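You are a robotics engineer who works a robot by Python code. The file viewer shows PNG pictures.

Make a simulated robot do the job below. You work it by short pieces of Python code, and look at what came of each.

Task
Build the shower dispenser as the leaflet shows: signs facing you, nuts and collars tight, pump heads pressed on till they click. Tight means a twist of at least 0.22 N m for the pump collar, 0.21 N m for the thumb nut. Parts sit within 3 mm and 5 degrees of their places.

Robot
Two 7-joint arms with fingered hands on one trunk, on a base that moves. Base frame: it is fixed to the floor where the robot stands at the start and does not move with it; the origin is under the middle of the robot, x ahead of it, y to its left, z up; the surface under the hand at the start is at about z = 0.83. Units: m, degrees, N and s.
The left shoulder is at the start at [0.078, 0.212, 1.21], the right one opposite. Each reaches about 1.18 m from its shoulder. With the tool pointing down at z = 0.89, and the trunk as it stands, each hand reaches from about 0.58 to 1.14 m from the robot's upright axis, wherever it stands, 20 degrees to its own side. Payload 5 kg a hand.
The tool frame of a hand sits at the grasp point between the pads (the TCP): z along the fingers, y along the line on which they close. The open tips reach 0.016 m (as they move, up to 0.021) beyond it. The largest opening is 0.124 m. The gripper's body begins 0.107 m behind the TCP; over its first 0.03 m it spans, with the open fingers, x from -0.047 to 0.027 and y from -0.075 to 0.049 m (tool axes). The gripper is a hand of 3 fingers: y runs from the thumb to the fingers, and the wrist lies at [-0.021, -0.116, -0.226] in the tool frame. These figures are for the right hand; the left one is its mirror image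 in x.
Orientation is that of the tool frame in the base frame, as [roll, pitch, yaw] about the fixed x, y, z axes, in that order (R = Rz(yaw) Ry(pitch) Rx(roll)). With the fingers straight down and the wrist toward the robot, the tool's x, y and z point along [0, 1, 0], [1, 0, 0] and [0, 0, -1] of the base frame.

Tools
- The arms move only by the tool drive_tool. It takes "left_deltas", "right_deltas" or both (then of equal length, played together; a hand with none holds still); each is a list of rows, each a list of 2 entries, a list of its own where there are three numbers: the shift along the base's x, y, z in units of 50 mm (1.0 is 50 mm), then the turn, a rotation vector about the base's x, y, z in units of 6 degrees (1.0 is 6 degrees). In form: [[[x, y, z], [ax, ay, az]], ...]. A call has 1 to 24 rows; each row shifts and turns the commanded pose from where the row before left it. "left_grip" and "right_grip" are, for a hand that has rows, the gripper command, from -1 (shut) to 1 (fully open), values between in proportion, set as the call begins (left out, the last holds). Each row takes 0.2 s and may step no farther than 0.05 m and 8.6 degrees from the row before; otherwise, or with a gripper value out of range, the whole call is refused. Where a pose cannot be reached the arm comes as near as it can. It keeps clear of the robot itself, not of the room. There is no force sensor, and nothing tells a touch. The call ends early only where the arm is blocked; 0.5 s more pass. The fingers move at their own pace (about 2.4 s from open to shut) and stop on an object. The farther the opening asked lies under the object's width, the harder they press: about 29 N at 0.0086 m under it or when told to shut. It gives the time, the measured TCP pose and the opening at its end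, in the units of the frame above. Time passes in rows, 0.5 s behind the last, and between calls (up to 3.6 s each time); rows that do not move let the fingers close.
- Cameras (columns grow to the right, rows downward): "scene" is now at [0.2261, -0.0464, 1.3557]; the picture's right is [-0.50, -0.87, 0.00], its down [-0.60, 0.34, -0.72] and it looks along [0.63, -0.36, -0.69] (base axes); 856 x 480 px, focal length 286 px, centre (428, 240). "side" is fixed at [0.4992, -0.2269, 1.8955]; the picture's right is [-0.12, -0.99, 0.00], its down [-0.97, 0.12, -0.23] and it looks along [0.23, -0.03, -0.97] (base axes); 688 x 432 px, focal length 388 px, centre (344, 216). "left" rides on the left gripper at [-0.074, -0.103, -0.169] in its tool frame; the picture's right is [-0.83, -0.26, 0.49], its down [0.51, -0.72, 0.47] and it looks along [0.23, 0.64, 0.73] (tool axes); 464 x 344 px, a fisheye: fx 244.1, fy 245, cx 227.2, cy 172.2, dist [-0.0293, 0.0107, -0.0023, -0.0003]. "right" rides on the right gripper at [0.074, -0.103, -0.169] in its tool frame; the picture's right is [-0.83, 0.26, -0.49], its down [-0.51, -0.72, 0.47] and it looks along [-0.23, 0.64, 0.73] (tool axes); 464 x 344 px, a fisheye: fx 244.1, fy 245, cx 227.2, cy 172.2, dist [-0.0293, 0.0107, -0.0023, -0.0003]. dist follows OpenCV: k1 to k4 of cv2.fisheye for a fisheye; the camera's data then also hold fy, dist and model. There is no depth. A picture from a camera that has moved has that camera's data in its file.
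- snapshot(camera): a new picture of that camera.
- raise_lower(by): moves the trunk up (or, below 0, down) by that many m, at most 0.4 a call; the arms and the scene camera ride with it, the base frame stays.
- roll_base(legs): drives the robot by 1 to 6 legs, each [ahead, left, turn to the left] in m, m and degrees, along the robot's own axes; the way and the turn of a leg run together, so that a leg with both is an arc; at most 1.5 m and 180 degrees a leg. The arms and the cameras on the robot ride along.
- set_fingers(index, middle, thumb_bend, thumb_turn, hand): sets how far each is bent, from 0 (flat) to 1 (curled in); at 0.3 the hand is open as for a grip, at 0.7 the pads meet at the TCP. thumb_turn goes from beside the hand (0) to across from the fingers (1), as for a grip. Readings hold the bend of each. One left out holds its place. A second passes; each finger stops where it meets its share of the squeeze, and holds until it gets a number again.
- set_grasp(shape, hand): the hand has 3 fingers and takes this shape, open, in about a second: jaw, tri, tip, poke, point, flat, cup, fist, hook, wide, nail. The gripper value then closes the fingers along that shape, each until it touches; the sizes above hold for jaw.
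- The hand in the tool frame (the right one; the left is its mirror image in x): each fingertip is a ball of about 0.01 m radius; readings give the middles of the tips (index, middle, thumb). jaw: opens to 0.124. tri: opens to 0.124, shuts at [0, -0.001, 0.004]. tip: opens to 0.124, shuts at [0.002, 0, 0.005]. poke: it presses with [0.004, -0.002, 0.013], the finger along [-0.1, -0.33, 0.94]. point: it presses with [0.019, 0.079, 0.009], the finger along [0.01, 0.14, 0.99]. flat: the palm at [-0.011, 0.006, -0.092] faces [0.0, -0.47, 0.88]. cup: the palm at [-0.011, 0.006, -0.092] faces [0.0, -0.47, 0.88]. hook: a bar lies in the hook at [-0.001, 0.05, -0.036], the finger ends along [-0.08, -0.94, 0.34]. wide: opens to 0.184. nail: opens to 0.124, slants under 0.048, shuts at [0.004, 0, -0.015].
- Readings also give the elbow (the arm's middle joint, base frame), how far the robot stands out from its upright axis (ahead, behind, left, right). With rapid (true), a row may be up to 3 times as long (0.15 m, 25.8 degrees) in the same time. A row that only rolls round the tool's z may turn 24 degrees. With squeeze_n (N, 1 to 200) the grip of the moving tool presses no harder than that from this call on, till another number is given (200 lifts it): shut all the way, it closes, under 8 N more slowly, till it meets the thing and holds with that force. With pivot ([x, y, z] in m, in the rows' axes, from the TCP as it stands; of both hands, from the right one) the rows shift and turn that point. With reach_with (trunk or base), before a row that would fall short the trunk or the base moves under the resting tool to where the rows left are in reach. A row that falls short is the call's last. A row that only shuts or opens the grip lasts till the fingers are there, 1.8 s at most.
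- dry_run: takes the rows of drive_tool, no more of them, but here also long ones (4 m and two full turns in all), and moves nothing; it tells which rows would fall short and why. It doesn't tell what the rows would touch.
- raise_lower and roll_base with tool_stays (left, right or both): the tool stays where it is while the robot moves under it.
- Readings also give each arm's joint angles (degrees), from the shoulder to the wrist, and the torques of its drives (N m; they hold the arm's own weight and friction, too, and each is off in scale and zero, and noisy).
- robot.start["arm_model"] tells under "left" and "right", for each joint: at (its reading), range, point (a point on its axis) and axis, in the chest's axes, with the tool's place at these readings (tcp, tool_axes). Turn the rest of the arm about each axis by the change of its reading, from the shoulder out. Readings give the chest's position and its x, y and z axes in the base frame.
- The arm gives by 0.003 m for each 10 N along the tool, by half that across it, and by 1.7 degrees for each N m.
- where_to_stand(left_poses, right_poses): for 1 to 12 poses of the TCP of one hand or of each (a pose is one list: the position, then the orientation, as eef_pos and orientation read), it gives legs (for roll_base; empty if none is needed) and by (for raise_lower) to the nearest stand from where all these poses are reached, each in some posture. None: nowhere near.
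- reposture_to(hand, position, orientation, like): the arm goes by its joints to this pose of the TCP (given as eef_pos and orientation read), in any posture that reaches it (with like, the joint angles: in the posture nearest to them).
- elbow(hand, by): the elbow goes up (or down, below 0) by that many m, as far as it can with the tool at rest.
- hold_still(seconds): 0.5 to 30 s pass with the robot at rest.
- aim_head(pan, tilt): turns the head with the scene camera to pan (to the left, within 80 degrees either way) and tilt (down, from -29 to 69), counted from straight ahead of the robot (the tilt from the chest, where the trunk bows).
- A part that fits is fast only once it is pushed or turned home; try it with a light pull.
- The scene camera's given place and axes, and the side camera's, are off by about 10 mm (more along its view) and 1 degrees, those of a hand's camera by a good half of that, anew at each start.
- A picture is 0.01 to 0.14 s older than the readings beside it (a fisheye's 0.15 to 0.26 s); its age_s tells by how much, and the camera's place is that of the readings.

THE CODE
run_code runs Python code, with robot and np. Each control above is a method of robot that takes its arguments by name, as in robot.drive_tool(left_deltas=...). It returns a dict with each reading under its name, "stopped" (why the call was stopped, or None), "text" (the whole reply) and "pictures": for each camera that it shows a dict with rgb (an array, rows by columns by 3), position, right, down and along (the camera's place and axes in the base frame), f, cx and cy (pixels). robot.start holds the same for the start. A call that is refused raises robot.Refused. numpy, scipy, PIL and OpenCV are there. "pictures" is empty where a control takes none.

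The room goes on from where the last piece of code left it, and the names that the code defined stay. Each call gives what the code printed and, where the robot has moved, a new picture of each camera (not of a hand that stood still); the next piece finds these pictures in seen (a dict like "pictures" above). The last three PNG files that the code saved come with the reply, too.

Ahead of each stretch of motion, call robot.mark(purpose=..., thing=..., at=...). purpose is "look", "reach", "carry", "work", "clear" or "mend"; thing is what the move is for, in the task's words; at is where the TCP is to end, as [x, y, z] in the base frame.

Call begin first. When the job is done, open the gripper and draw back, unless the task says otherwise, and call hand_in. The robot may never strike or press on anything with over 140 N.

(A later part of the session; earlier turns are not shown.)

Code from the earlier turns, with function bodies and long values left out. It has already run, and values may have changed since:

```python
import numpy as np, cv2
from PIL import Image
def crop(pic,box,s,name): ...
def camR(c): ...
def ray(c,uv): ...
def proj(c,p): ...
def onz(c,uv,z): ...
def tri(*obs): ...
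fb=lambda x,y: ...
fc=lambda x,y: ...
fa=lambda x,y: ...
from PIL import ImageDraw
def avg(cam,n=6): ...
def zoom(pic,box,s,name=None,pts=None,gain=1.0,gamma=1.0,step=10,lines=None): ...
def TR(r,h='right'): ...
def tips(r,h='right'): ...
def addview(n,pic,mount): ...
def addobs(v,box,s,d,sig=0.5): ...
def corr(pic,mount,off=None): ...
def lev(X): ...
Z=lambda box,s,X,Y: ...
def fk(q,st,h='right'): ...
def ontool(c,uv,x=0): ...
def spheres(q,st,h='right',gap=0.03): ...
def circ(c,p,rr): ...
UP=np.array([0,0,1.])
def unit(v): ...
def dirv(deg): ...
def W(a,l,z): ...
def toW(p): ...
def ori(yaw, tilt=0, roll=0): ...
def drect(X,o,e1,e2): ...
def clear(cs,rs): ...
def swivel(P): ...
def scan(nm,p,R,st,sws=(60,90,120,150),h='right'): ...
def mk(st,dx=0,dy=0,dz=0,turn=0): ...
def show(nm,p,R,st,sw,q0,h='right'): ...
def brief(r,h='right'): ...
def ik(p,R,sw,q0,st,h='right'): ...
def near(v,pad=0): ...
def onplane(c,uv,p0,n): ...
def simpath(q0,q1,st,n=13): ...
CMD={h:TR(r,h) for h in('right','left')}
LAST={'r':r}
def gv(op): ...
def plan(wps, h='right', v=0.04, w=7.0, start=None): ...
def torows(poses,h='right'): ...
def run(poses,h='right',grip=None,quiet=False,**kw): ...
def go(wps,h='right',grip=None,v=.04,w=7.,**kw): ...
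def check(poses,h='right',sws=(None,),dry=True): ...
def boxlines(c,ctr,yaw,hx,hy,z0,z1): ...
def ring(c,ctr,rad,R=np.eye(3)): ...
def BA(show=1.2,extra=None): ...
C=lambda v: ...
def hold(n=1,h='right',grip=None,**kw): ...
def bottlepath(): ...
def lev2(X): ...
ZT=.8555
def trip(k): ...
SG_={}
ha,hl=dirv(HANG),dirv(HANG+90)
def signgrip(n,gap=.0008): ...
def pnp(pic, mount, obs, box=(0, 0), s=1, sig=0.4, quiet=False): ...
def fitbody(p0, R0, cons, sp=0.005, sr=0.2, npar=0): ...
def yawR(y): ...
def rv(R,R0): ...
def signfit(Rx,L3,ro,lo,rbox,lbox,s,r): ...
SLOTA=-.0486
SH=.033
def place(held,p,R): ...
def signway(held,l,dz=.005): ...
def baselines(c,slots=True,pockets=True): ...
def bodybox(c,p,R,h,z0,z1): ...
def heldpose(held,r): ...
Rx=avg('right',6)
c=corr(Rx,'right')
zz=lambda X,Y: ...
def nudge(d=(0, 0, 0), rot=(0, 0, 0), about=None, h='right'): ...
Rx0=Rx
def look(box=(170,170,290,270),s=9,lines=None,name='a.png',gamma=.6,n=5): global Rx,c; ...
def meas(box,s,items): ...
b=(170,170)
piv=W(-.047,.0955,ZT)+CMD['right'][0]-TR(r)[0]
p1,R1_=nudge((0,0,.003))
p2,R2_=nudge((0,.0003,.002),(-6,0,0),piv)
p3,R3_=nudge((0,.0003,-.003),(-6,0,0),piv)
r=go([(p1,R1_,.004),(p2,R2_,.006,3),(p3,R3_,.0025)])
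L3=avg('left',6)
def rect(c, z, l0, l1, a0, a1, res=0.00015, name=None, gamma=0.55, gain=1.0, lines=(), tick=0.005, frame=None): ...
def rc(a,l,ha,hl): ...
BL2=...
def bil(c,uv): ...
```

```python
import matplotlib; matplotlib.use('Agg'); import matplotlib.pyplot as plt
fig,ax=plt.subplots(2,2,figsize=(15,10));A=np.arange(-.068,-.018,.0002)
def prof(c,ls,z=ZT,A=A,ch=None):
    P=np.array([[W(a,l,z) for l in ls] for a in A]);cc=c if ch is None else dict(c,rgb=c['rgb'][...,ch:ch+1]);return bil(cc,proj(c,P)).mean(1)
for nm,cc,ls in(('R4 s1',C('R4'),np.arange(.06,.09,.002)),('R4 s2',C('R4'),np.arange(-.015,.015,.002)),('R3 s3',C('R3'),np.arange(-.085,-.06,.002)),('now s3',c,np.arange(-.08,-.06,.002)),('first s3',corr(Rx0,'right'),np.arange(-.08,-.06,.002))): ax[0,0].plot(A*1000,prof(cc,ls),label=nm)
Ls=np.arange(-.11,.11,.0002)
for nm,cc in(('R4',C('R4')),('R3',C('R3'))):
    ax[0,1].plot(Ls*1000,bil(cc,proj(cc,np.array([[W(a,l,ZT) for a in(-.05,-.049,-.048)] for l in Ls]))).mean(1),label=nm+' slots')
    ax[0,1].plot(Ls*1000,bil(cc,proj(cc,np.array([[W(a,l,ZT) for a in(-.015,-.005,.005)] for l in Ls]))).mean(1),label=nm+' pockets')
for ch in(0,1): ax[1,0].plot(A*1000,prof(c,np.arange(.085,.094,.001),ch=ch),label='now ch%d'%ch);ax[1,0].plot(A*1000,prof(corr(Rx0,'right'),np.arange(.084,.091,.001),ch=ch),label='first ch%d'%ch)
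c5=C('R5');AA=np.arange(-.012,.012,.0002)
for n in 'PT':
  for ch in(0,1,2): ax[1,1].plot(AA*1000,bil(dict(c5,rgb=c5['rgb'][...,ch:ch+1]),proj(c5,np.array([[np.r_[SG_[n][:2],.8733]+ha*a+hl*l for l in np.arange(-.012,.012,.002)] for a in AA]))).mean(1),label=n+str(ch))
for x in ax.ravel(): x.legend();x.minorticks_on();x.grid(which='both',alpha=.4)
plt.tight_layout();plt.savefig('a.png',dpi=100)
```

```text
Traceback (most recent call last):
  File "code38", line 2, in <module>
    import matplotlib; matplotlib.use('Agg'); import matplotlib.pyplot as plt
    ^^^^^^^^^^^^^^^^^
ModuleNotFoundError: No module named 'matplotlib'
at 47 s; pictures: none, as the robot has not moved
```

```python
def plot(series,size=(750,480),tick=2):
    im=Image.new('RGB',size,'white');d=ImageDraw.Draw(im);x0=min(s[0].min() for s in series);x1=max(s[0].max() for s in series);y0=min(s[1].min() for s in series);y1=max(s[1].max() for s in series)
    T=lambda x,y:((x-x0)/(x1-x0)*(size[0]-1),size[1]-20-(y-y0)/(y1-y0)*(size[1]-30))
    for x in np.arange(np.ceil(x0/tick)*tick,x1,tick): X=T(x,0)[0];d.line([X,0,X,size[1]-18],fill=(215,215,215));d.text((X-7,size[1]-15),'%g'%x,fill='black')
    for i,(x,y,n) in enumerate(series):
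        col=['red','green','blue','black','orange','purple'][i%6];d.line([T(a,b) for a,b in zip(x,y)],fill=col,width=1);d.text((5,5+12*i),n,fill=col)
    return im
def tile(ims,name,cols=2):
    w=max(i.width for i in ims);h=max(i.height for i in ims);o=Image.new('RGB',(w*min(cols,len(ims)),h*((len(ims)+cols-1)//cols)))
    for k,i in enumerate(ims): o.paste(i,(w*(k%cols),h*(k//cols)))
    o.save(name)
A=np.arange(-.066,-.02,.0002)
def prof(c,ls,z=ZT,A=A,ch=None):
    P=np.array([[W(a,l,z) for l in ls] for a in A]);cc=c if ch is None else dict(c,rgb=c['rgb'][...,ch:ch+1]);return bil(cc,proj(c,P)).mean(1)
c0=corr(Rx0,'right')
i1=plot([(A*1000,prof(cc,ls),nm) for nm,cc,ls in(('R4 s1',C('R4'),np.arange(.06,.09,.002)),('R4 s2',C('R4'),np.arange(-.015,.015,.002)),('R3 s3',C('R3'),np.arange(-.085,-.06,.002)),('now s3',c,np.arange(-.08,-.06,.002)),('first s3',c0,np.arange(-.08,-.06,.002)))])
Ls=np.arange(-.035,.11,.0002);cc=C('R4')
i2=plot([(Ls*1000,bil(cc,proj(cc,np.array([[W(a,l,ZT) for a in aa] for l in Ls]))).mean(1),n) for n,aa in(('slots',(-.05,-.049,-.048)),('pockets',(-.015,-.005,.005)))],tick=5)
i3=plot([(A*1000,prof(cc,ls,ch=ch),n+str(ch)) for n,cc,ls in(('now',c,np.arange(.083,.087,.001)),('first',c0,np.arange(.083,.087,.001))) for ch in(0,1)]+[(A*1000,prof(cc,np.arange(.092,.095,.001),ch=1),n) for n,cc in(('now 93',c),('first 93',c0))])
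c5=C('R5');AA=np.arange(-.012,.012,.0002)
i4=plot([(AA*1000,bil(dict(c5,rgb=c5['rgb'][...,ch:ch+1]),proj(c5,np.array([[np.r_[SG_[n][:2],.8733]+ha*a+hl*l for l in np.arange(-.012,.012,.002)] for a in AA]))).mean(1),n+str(ch)) for n in 'PT' for ch in(0,1,2)],tick=1)
tile([i1,i2,i3,i4],'a.png')
```

```text
at 47 s; pictures: a.png
```

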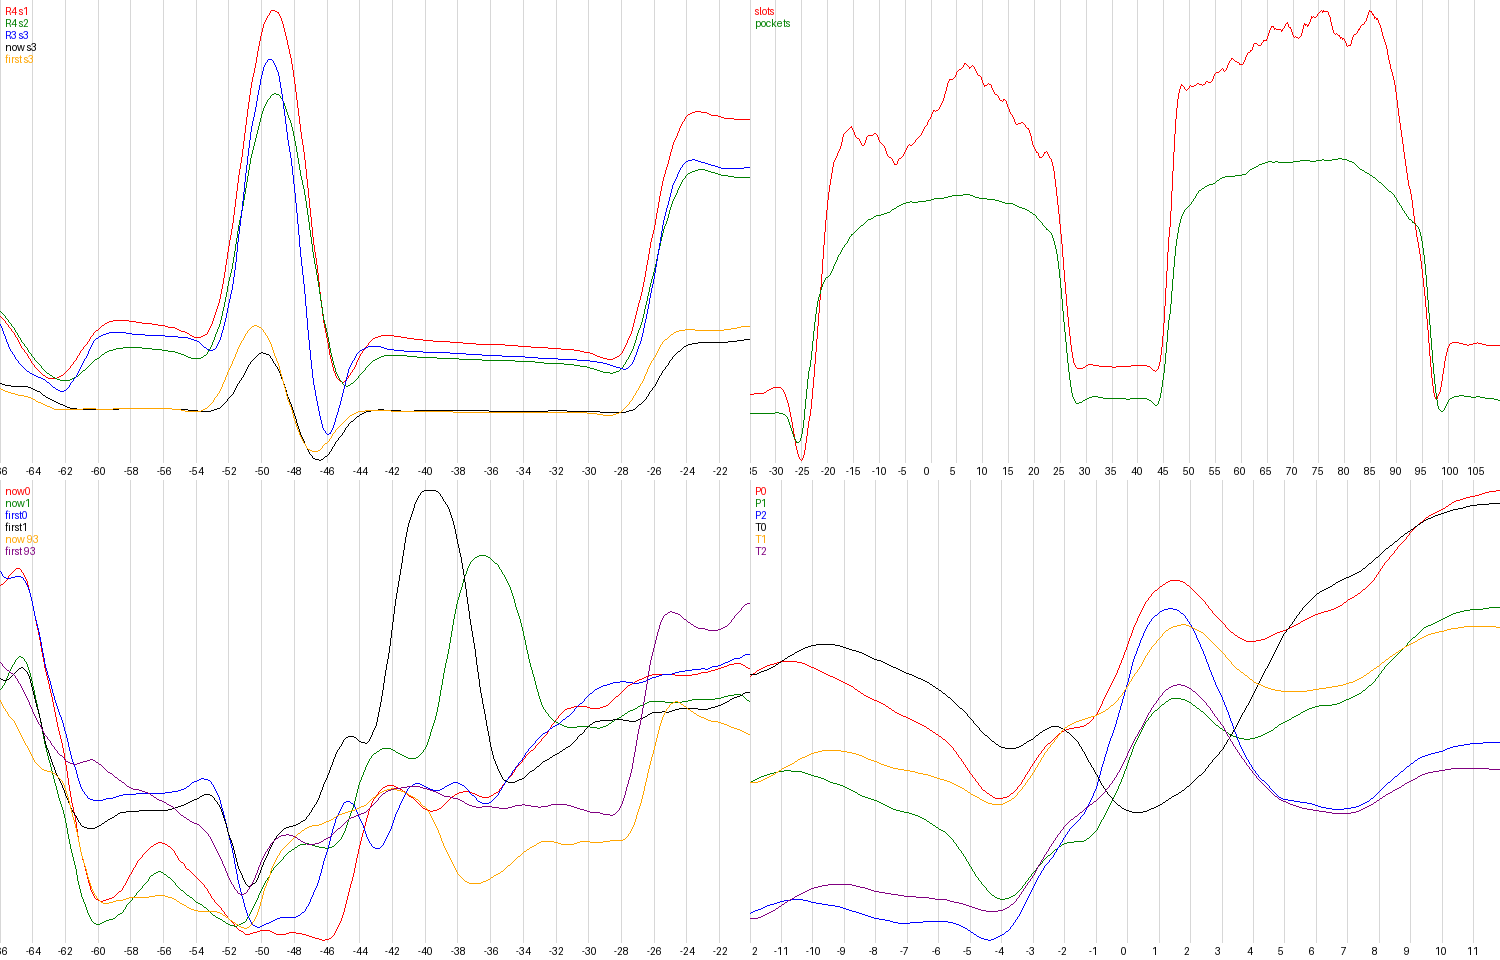

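```python
SLOTA=-.0483;BL2=[rc(SLOTA,l,.003,.026) for l in(.072,0,-.072)]+[rc(0,l,.026,.026) for l in(.072,0,-.072)]+[rc(-.0125,0,.0487,.139)]
piv=W(-.0476,.0995,ZT)+CMD['right'][0]-TR(r)[0]
p1,R1_=nudge((0,0,.0035));p2,R2_=nudge((-.0009,-.0027,.003),(-2.5,0,1.0),piv)
r=go([(p1,R1_,.004),(p2,R2_,.004,3)]);print(r['right_fingertips'])
def slotlook(l0,zb):
    global Rx,c
    Rx=avg('right',6);c=corr(Rx,'right')
    i1=rect(c,ZT,l0+.0,l0+.045,-.066,-.02,.00007,gain=1.5,tick=.002)
    i2=plot([(A*1000,prof(c,np.arange(a,b,.0005)+l0,ch=1),'l %d'%((a+b)*500+l0*1000)) for a,b in((.02,.023),(.016,.019),(.011,.014),(.007,.01))],size=(750,640))
    tile([i1,i2],'a.png')
slotlook(.072,ZT+.002);L3=avg('left',6);zoom(L3,(400,75,464,125),12,'c.png',gamma=.6)
```

```text
stopped: None | t 48.3 | pos [0.7017, -0.3935, 0.8797] [-165.7, 5.8, 77.5] gap 0.0043 bend [0.74, 0.74, 0.66, 1.0]
  q [100.0, 52.9, -122.5, 90.1, -116.5, 50.6, -115.8] elbow [0.3233, -0.5739, 1.3567] chest [-0.0081, 0.0002, 1.3742] pitch 8.9
  clear {'leaf': 0.019, 'back': 0.09, 'top': 0.097} sw 115
  off cmd mm [-0.6  3.2 -1. ] deg [-0.04  0.18 -0.17]
[[0.0076, -0.0007, -0.0025], [-0.0153, -0.0016, -0.0031], [-0.001, -0.0168, 0.0025]]
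at 48 s; pictures: scene, side, a.png, c.png
```

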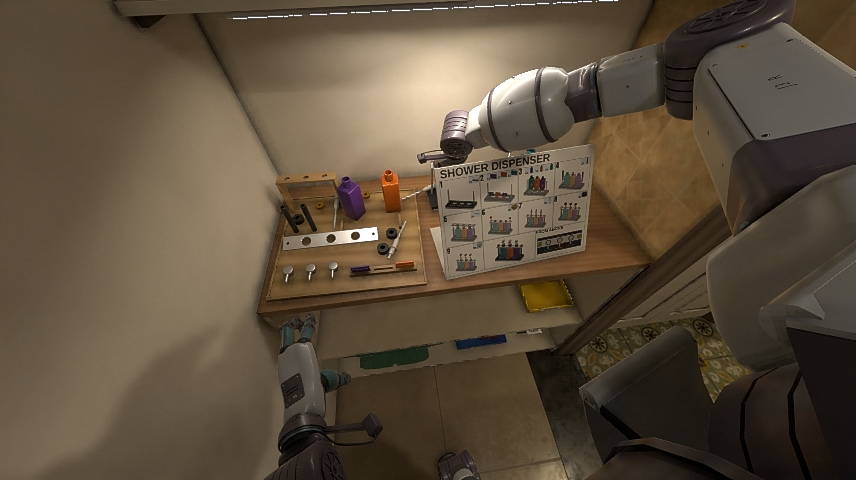

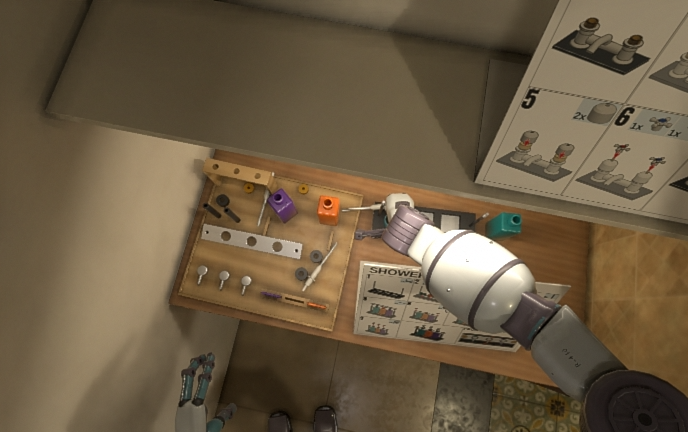

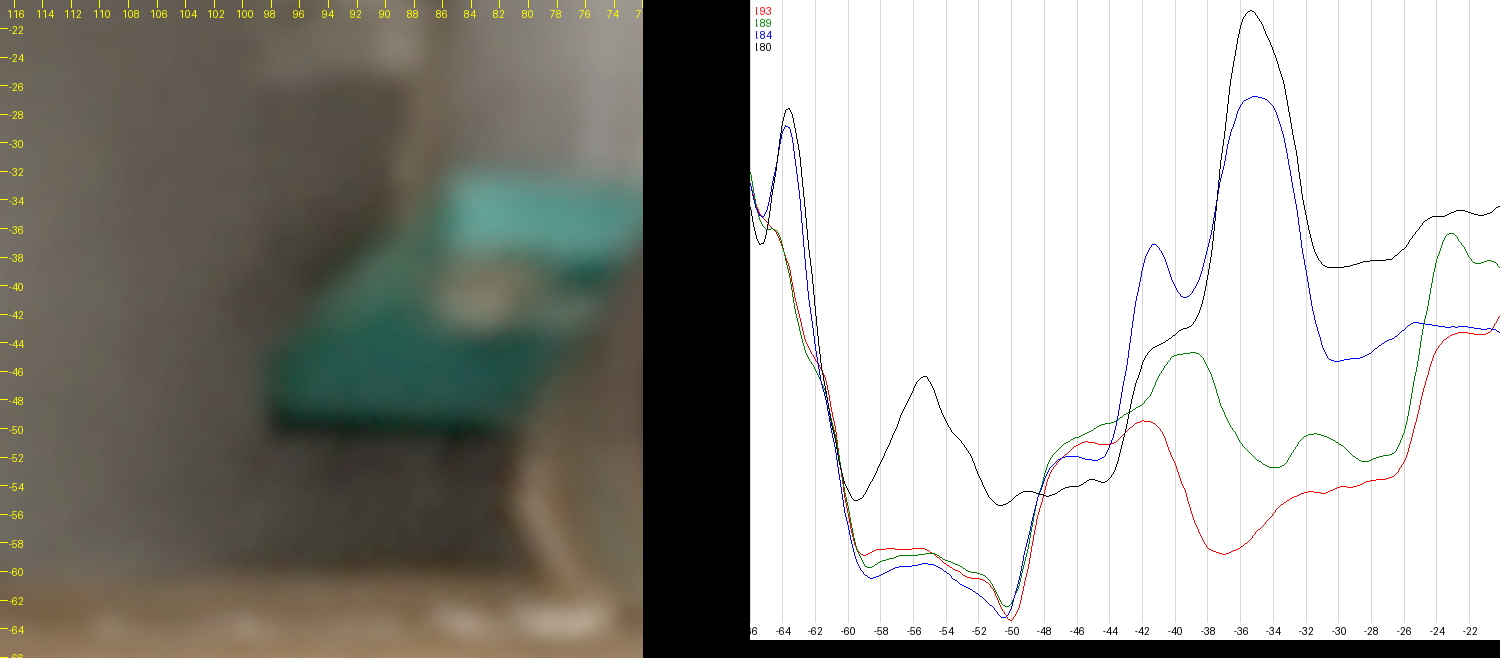

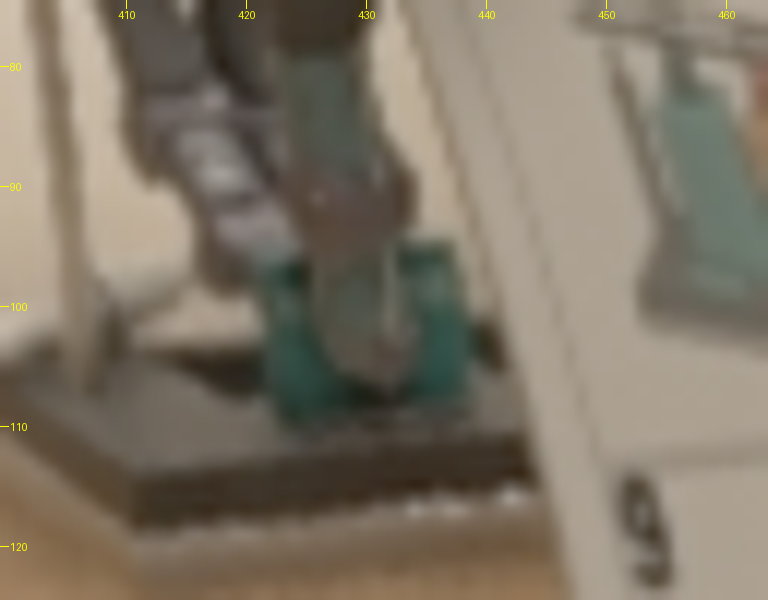

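```python
piv=W(-.0472,.0985,ZT)+CMD['right'][0]-TR(r)[0]
p2,R2_=nudge((-.0001,-.0006,-.001),(0,0,3.0),piv)
r=go([(p2,R2_,.004,2)]);print(r['right_fingertips'])
slotlook(.072,ZT+.002)
```

```text
stopped: None | t 49.2 | pos [0.7031, -0.3958, 0.8806] [-165.7, 5.9, 80.6] gap 0.0042 bend [0.74, 0.74, 0.66, 1.0]
  q [100.1, 53.2, -122.6, 90.0, -116.0, 49.3, -119.3] elbow [0.3228, -0.5725, 1.3578] chest [-0.0082, -0.0001, 1.3743] pitch 8.9
  clear {'leaf': 0.02, 'back': 0.089, 'top': 0.097} sw 115
  off cmd mm [0.1 1.3 0.9] deg [-0.15  0.2  -0.07]
[[0.0076, -0.0007, -0.0025], [-0.0153, -0.0016, -0.0031], [-0.001, -0.0168, 0.0025]]
at 49 s; pictures: scene, right, side, a.png
```

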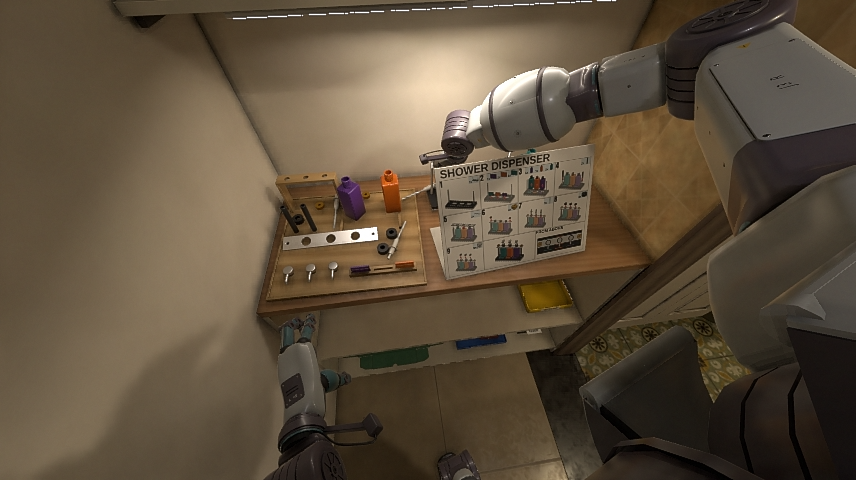

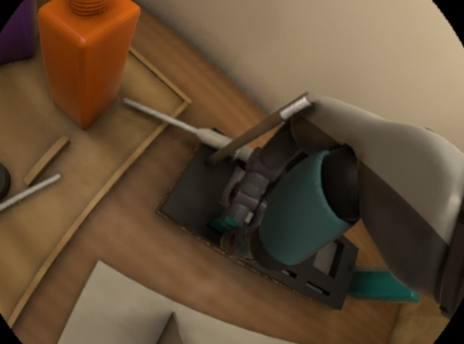

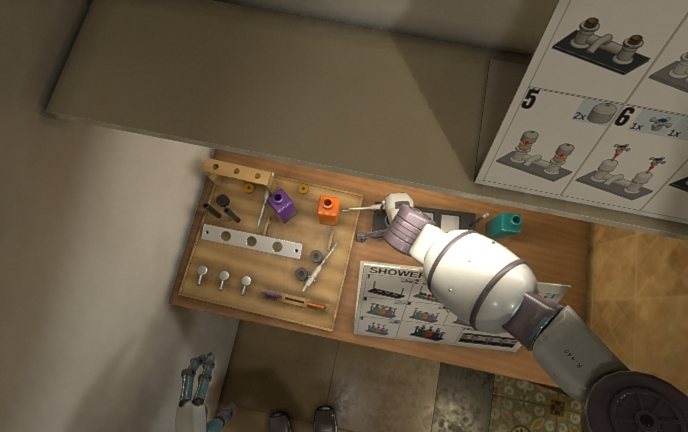

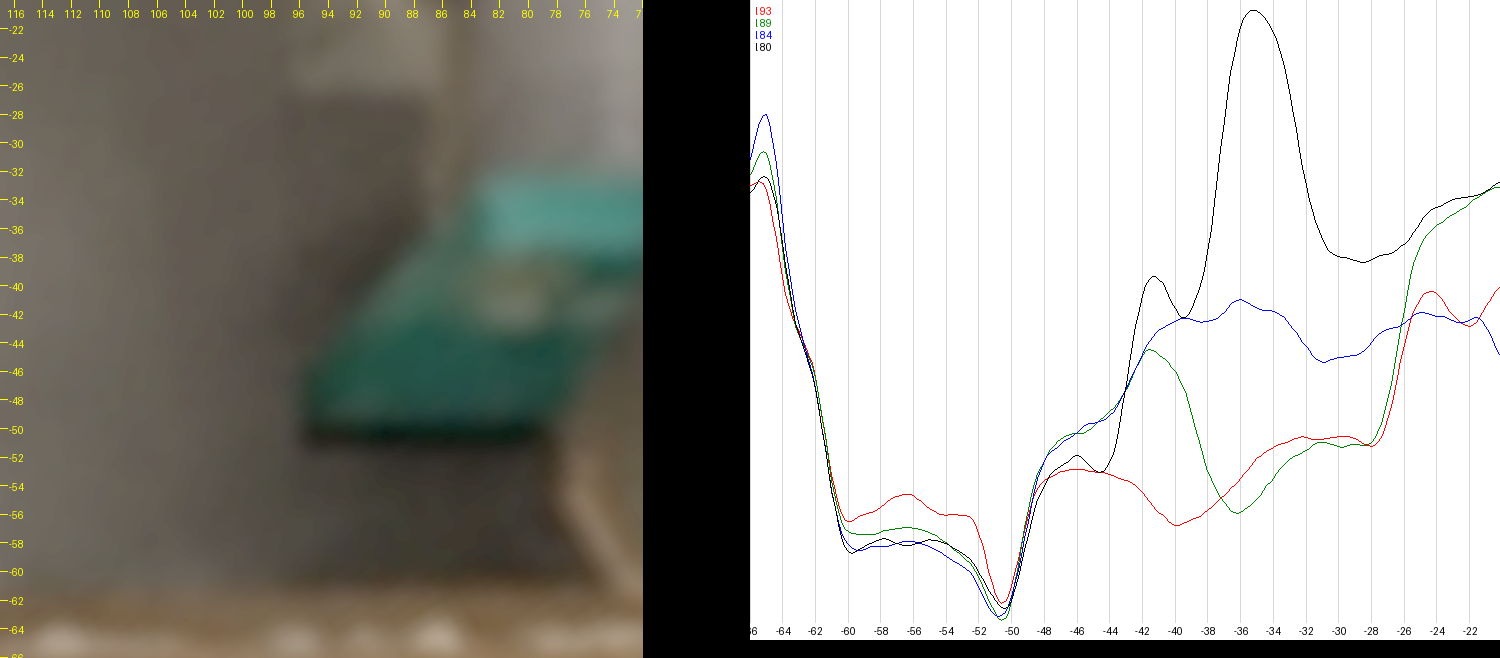

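```python
p2,R2_=nudge((-.0011,0,-.001))
r=go([(p2,R2_,.001,2)]);print(r['right_fingertips'])
slotlook(.072,ZT+.001)
```

```text
stopped: None | t 50.0 | pos [0.7021, -0.3954, 0.8791] [-165.8, 5.8, 80.6] gap 0.0042 bend [0.74, 0.74, 0.66, 1.0]
  q [100.0, 53.2, -122.6, 90.1, -116.2, 49.2, -119.1] elbow [0.3239, -0.5772, 1.3595] chest [-0.0082, -0.0001, 1.3743] pitch 8.9
  clear {'leaf': 0.018, 'back': 0.09, 'top': 0.096} sw 115
  off cmd mm [0.1 1.4 0.4] deg [-0.07  0.08 -0.06]
[[0.0076, -0.0007, -0.0025], [-0.0153, -0.0016, -0.0031], [-0.001, -0.0168, 0.0025]]
at 50 s; pictures: scene, side, a.png
```

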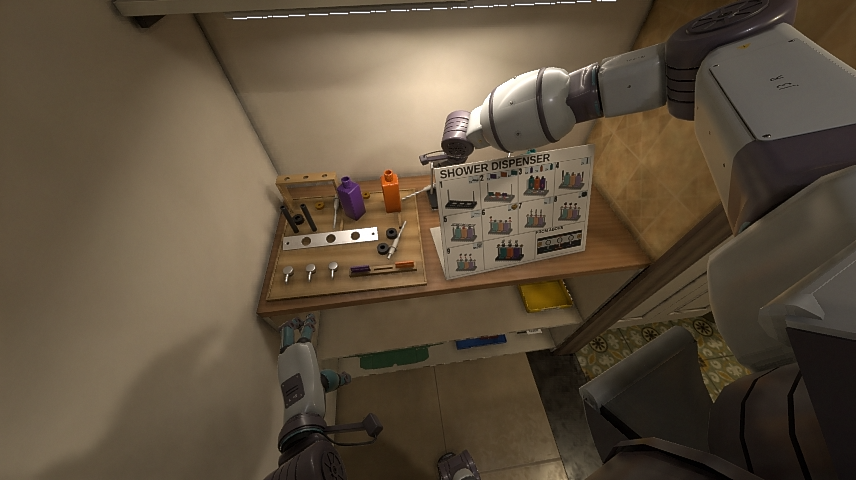

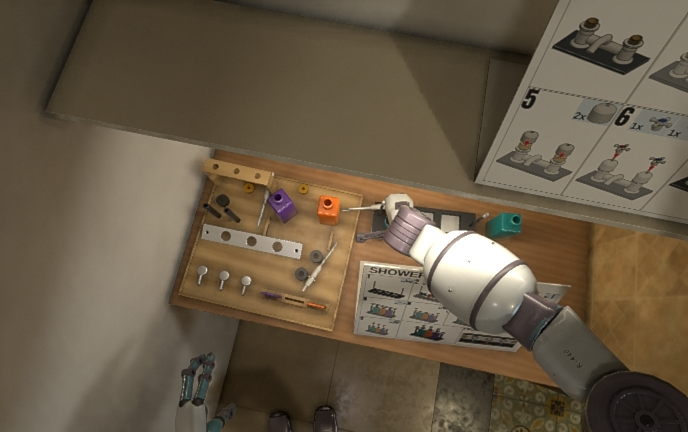

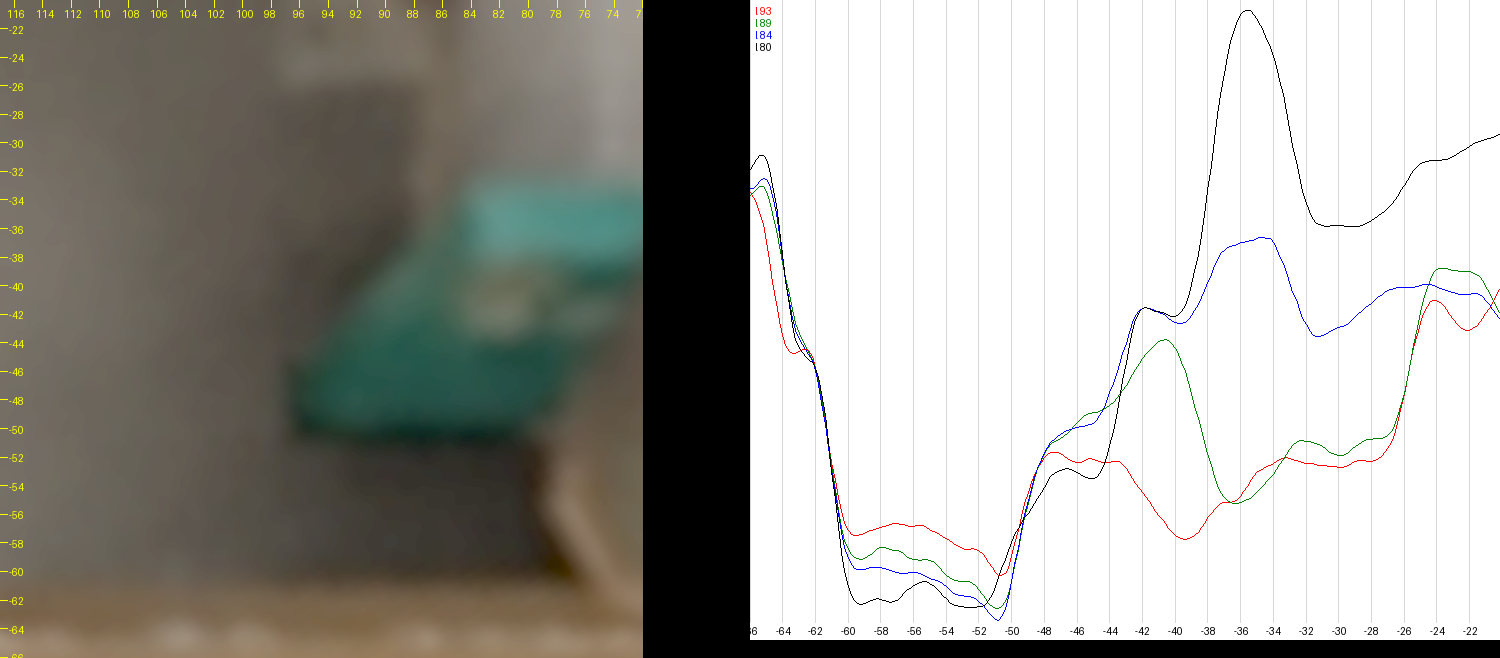

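```python
robot.mark(purpose="carry",thing="teal sign",at=(CMD['right'][0]-UP*.005).tolist())
r=go([(*nudge((-.0004,0,-.0006)),.001),(*nudge((-.0005,0,-.005)),.002)]);print(r['right_fingertips'])
look((185,190,265,260),12,gamma=.55);L3=avg('left',6);zoom(L3,(400,75,464,125),12,'c.png',gamma=.6)
```

```text
stopped: None | t 51.5 | pos [0.7009, -0.3959, 0.8753] [-165.7, 5.8, 80.6] gap 0.0038 bend [0.74, 0.74, 0.66, 1.0]
  q [99.6, 53.1, -122.6, 89.8, -116.5, 48.9, -118.9] elbow [0.3221, -0.5746, 1.3533] chest [-0.0082, 0.0, 1.3742] pitch 8.9
  clear {'leaf': 0.017, 'back': 0.09, 'top': 0.092} sw 115
  off cmd mm [-0.6  0.8  1.6] deg [-0.05  0.18 -0.07]
[[0.0076, -0.0007, -0.0025], [-0.0149, -0.0003, -0.0031], [-0.001, -0.0168, 0.0025]]
at 51 s; pictures: scene, right, side, a.png, c.png
```

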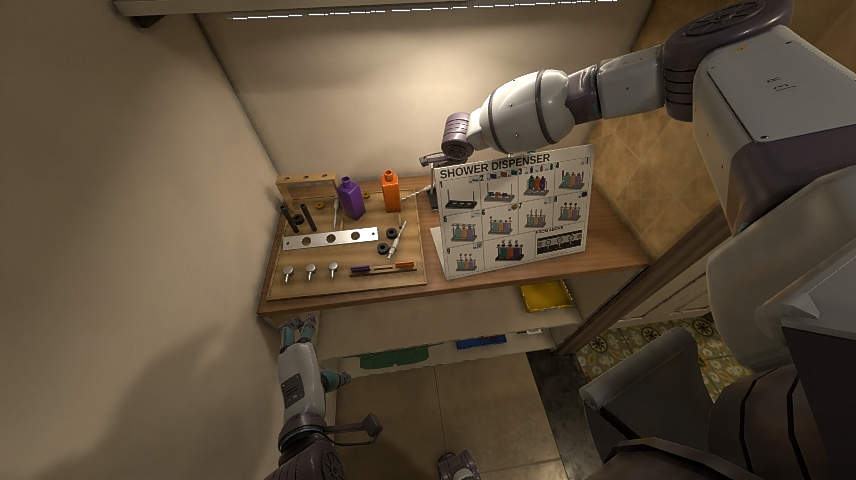

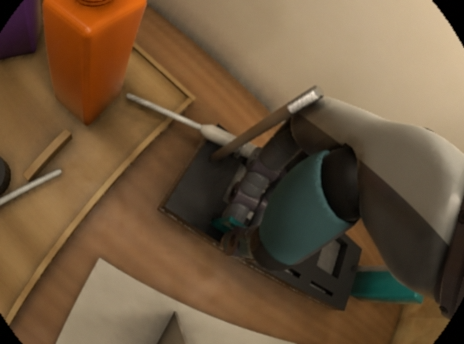

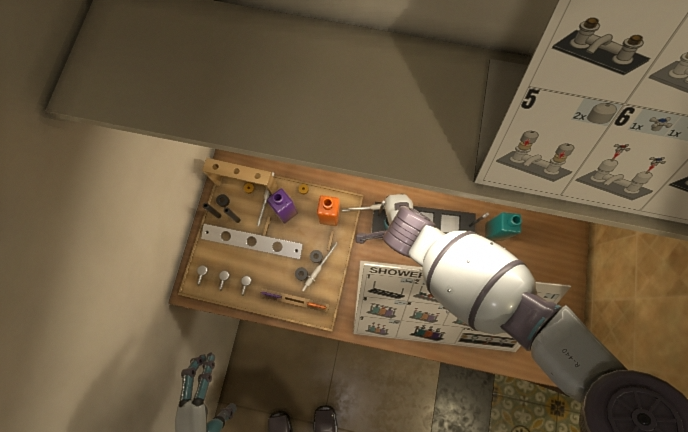

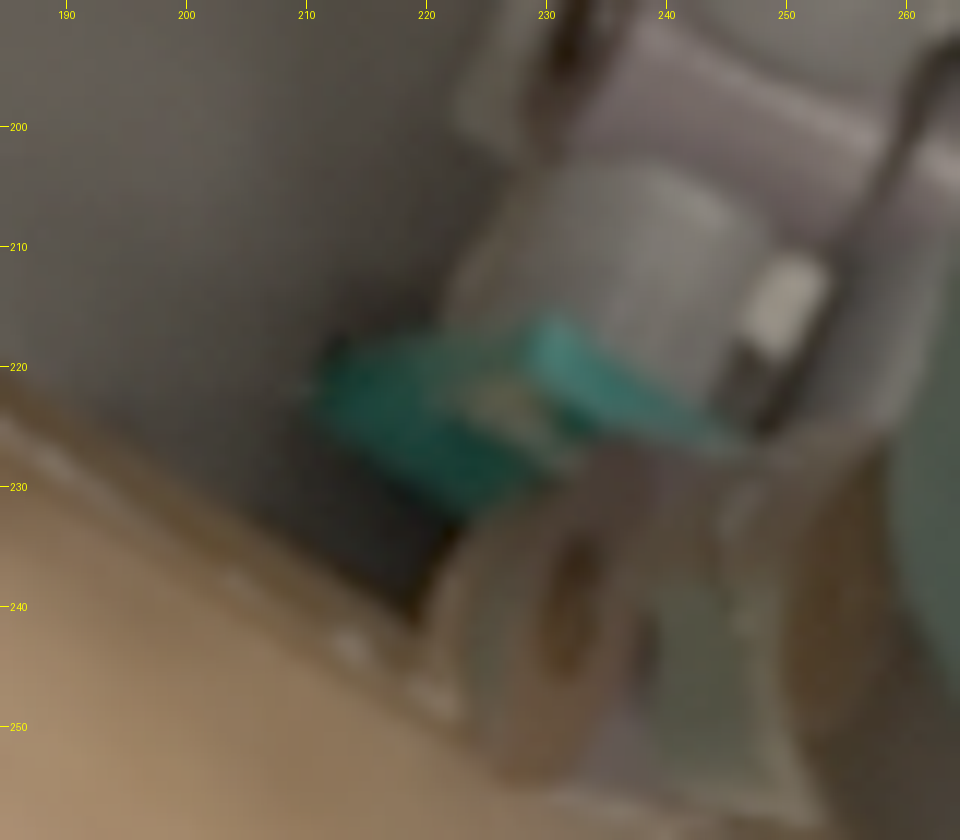

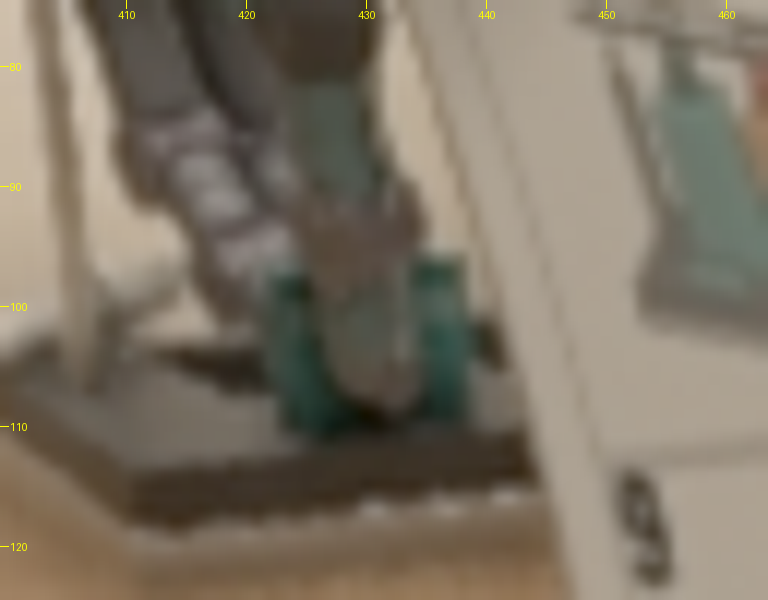

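```python
slotlook(.072,ZT)
Dx=avg('side',8);zoom(Dx,(365,195,445,255),12,'b.png',gamma=.7)
L3=avg('left',12);cL=corr(L3,'left');zoom(L3,(412,88,448,118),30,'c.png',gamma=.6,step=5)
print(r['right_joint torques'])
```

```text
[36.66, -0.51, 10.51, -1.99, -0.25, 0.21, 0.32]
at 51 s; pictures: a.png, b.png, c.png
```

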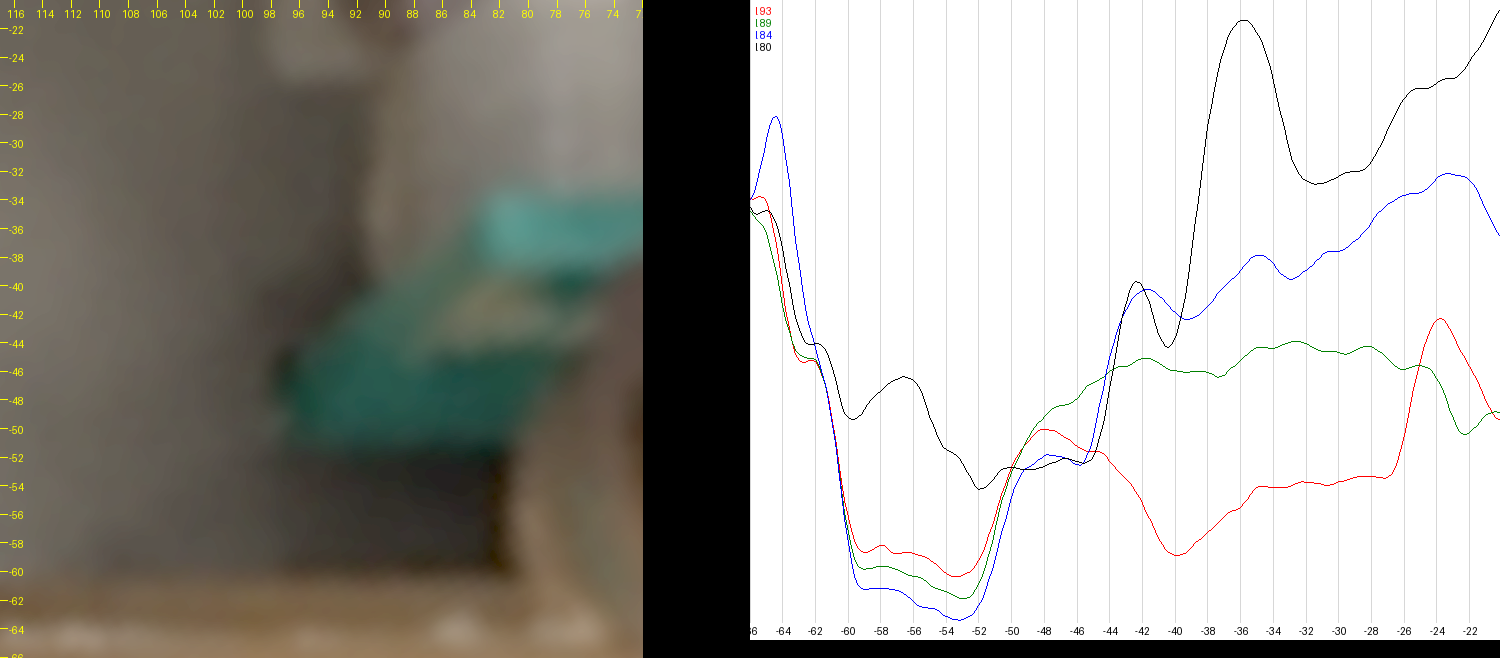

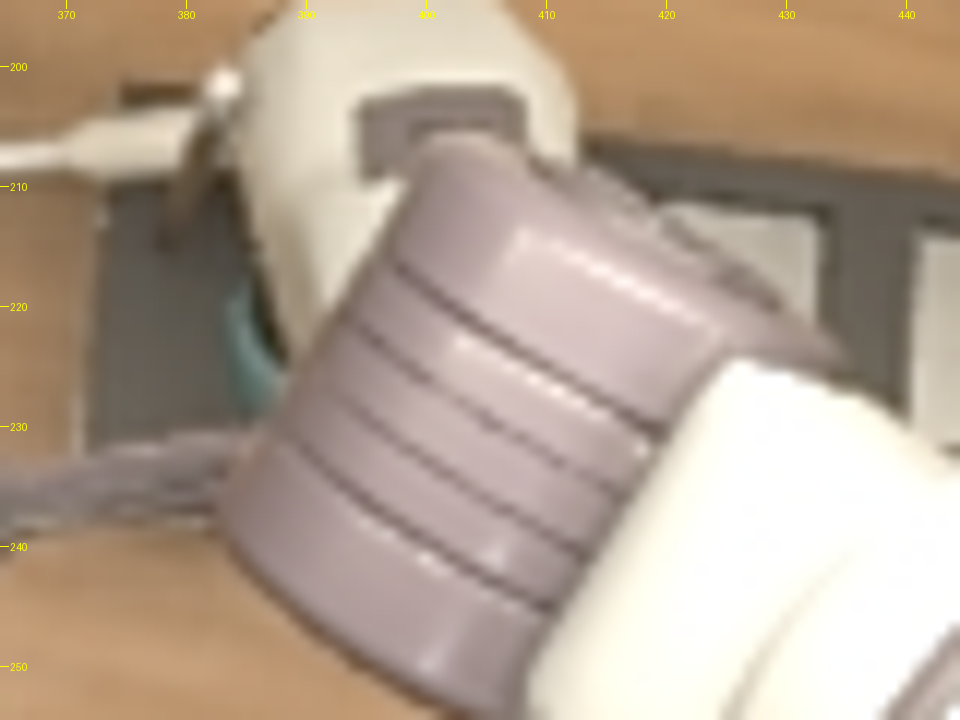

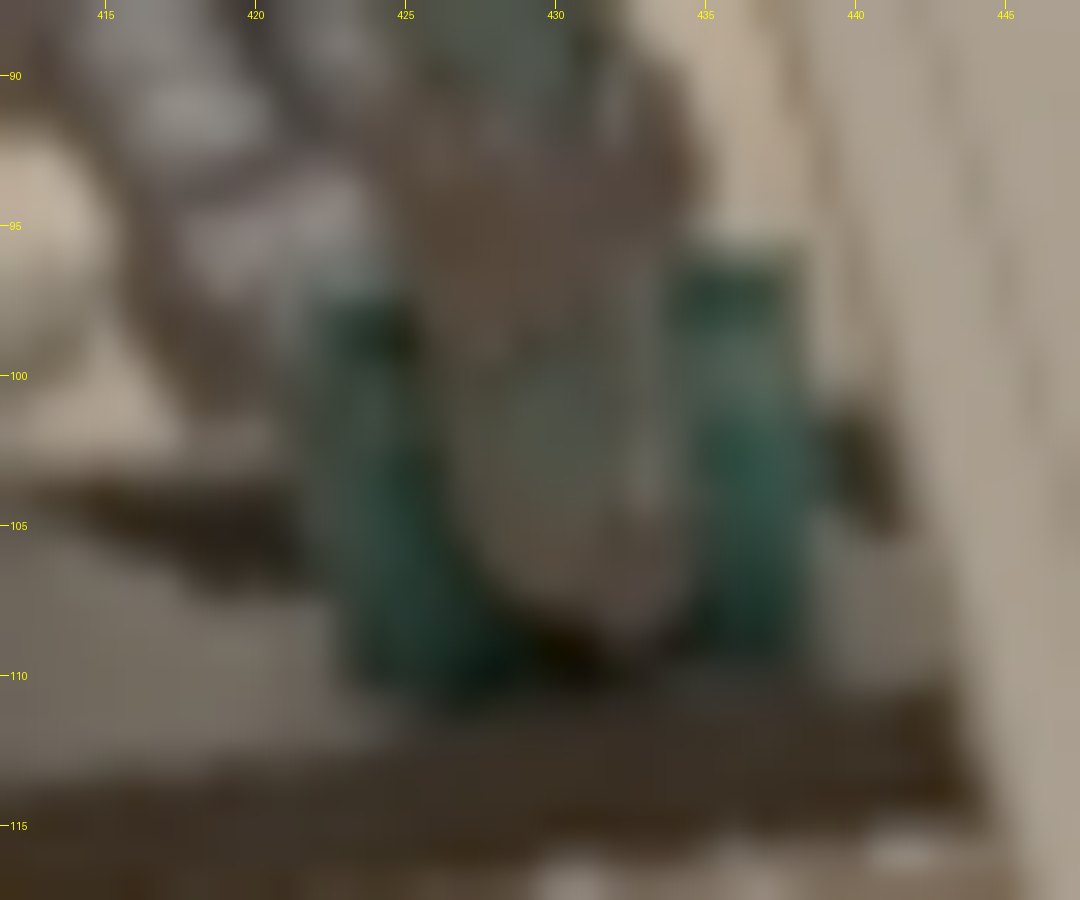

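```python
robot.mark(purpose="work",thing="teal sign (ease it into its slot)",at=(CMD['right'][0]-UP*.002).tolist())
seq=[(.3,.6,0),(.7,1.2,-.1),(1.1,1.4,-.2),(.5,1.5,-.4),(-.3,1.5,-.5),(.4,1.9,-.7),(1.1,2.1,-.9),(.5,1.6,-1.1),(.4,1.5,-1.5)]
r=run([nudge(np.array(s)*.001) for s in seq]);print(r['right_fingertips'],r['right_joint torques'])
slotlook(.072,ZT)
L3=avg('left',8);cL=corr(L3,'left');zoom(L3,(412,88,448,118),20,'c.png',gamma=.6,step=5)
```

```text
stopped: None | t 53.4 | pos [0.7027, -0.3935, 0.8736] [-165.7, 5.8, 80.6] gap 0.003 bend [0.74, 0.74, 0.66, 1.0]
  q [99.4, 52.8, -122.5, 89.6, -116.5, 48.9, -118.9] elbow [0.3246, -0.5761, 1.3575] chest [-0.0086, 0.0, 1.3743] pitch 8.8
  clear {'leaf': 0.017, 'back': 0.09, 'top': 0.091} sw 115
  off cmd mm [0.5 1.8 1.4] deg [-0.05  0.18 -0.07]
[[0.0083, -0.0013, -0.0023], [-0.0143, 0.0008, -0.0045], [-0.001, -0.0168, 0.0025]] [36.01, -0.81, 10.94, -2.48, -0.22, 0.14, 0.22]
at 53 s; pictures: scene, side, a.png, c.png
```

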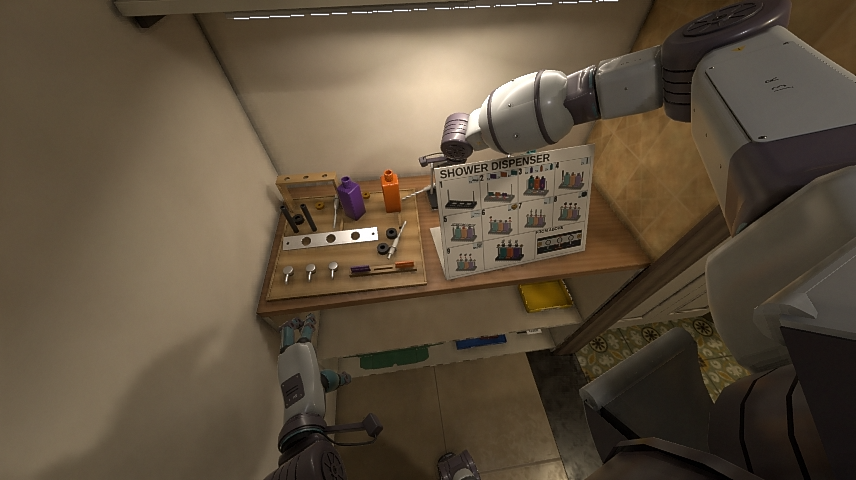

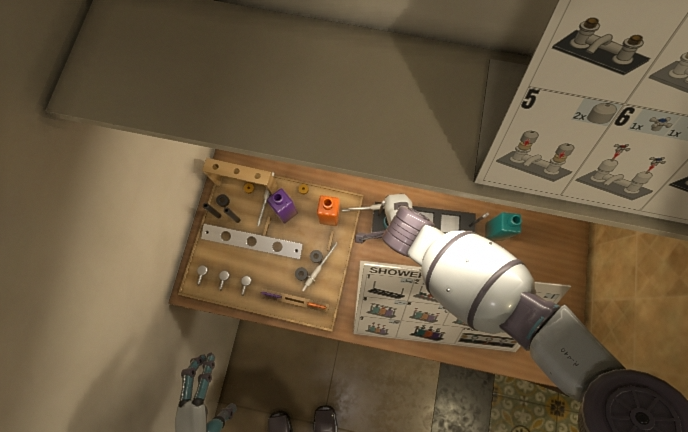

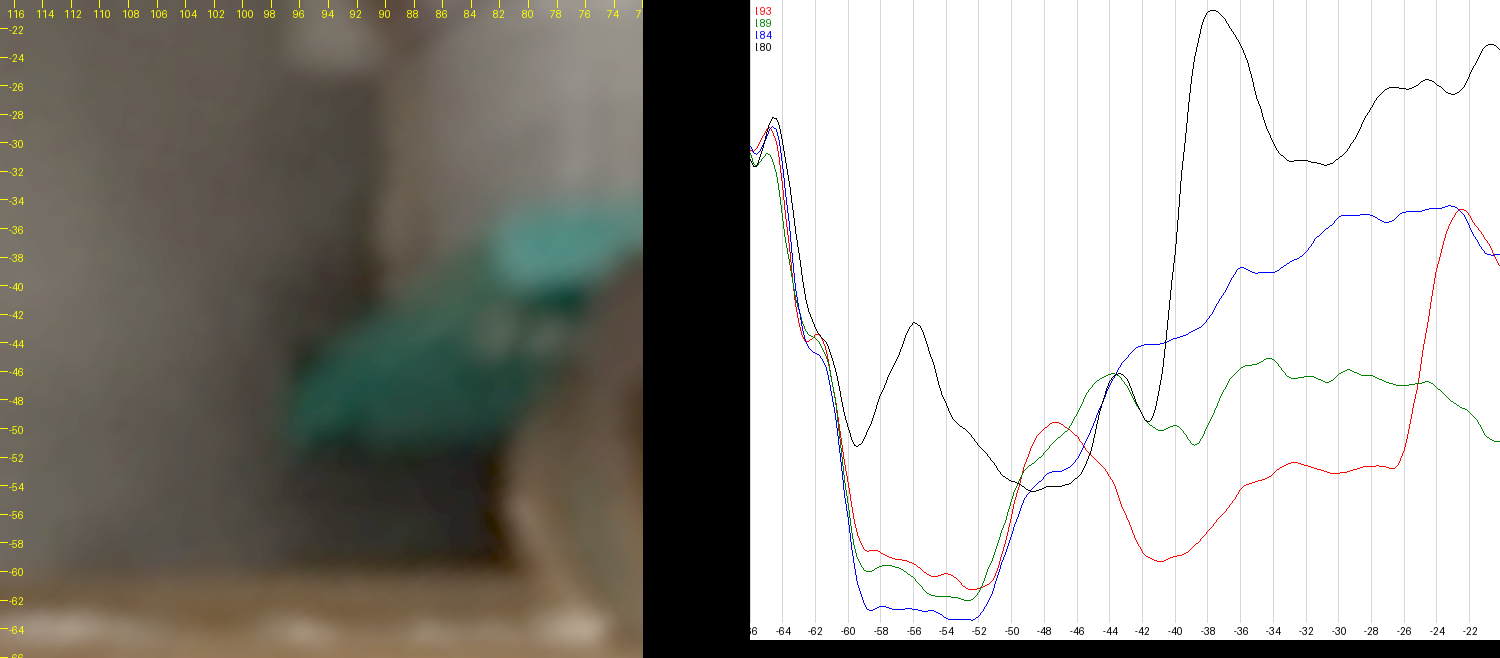

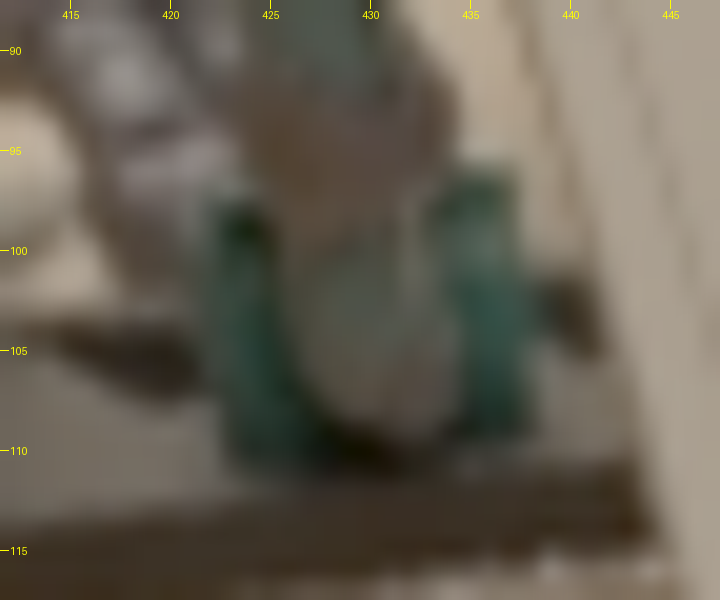

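```python
piv=W(-.0468,.072,ZT)+CMD['right'][0]-TR(r)[0]
r=go([(*nudge((-.0003,0,0),(0,0,-4.),piv),.002,1.)],quiet=True);print(r['right_fingertips'])
slotlook(.072,ZT);Image.open('a.png').save('b.png')
r=robot.set_fingers(thumb_bend=.625,hand='right');LAST['r']=r;print(r['right_bend'],r['right_fingertips'])
slotlook(.072,ZT)
L3=avg('left',8);cL=corr(L3,'left');zoom(L3,(412,88,448,118),20,'c.png',gamma=.6,step=5)
```

```text
[[0.009, -0.0008, -0.0033], [-0.0156, -0.0014, -0.004], [-0.001, -0.0168, 0.0025]]
[0.74, 0.74, 0.62, 1.0] [[0.0083, -0.002, -0.002], [-0.0148, 0.0002, -0.0044], [-0.001, -0.024, 0.0042]]
at 56 s; pictures: scene, right, side, b.png, a.png, c.png
```

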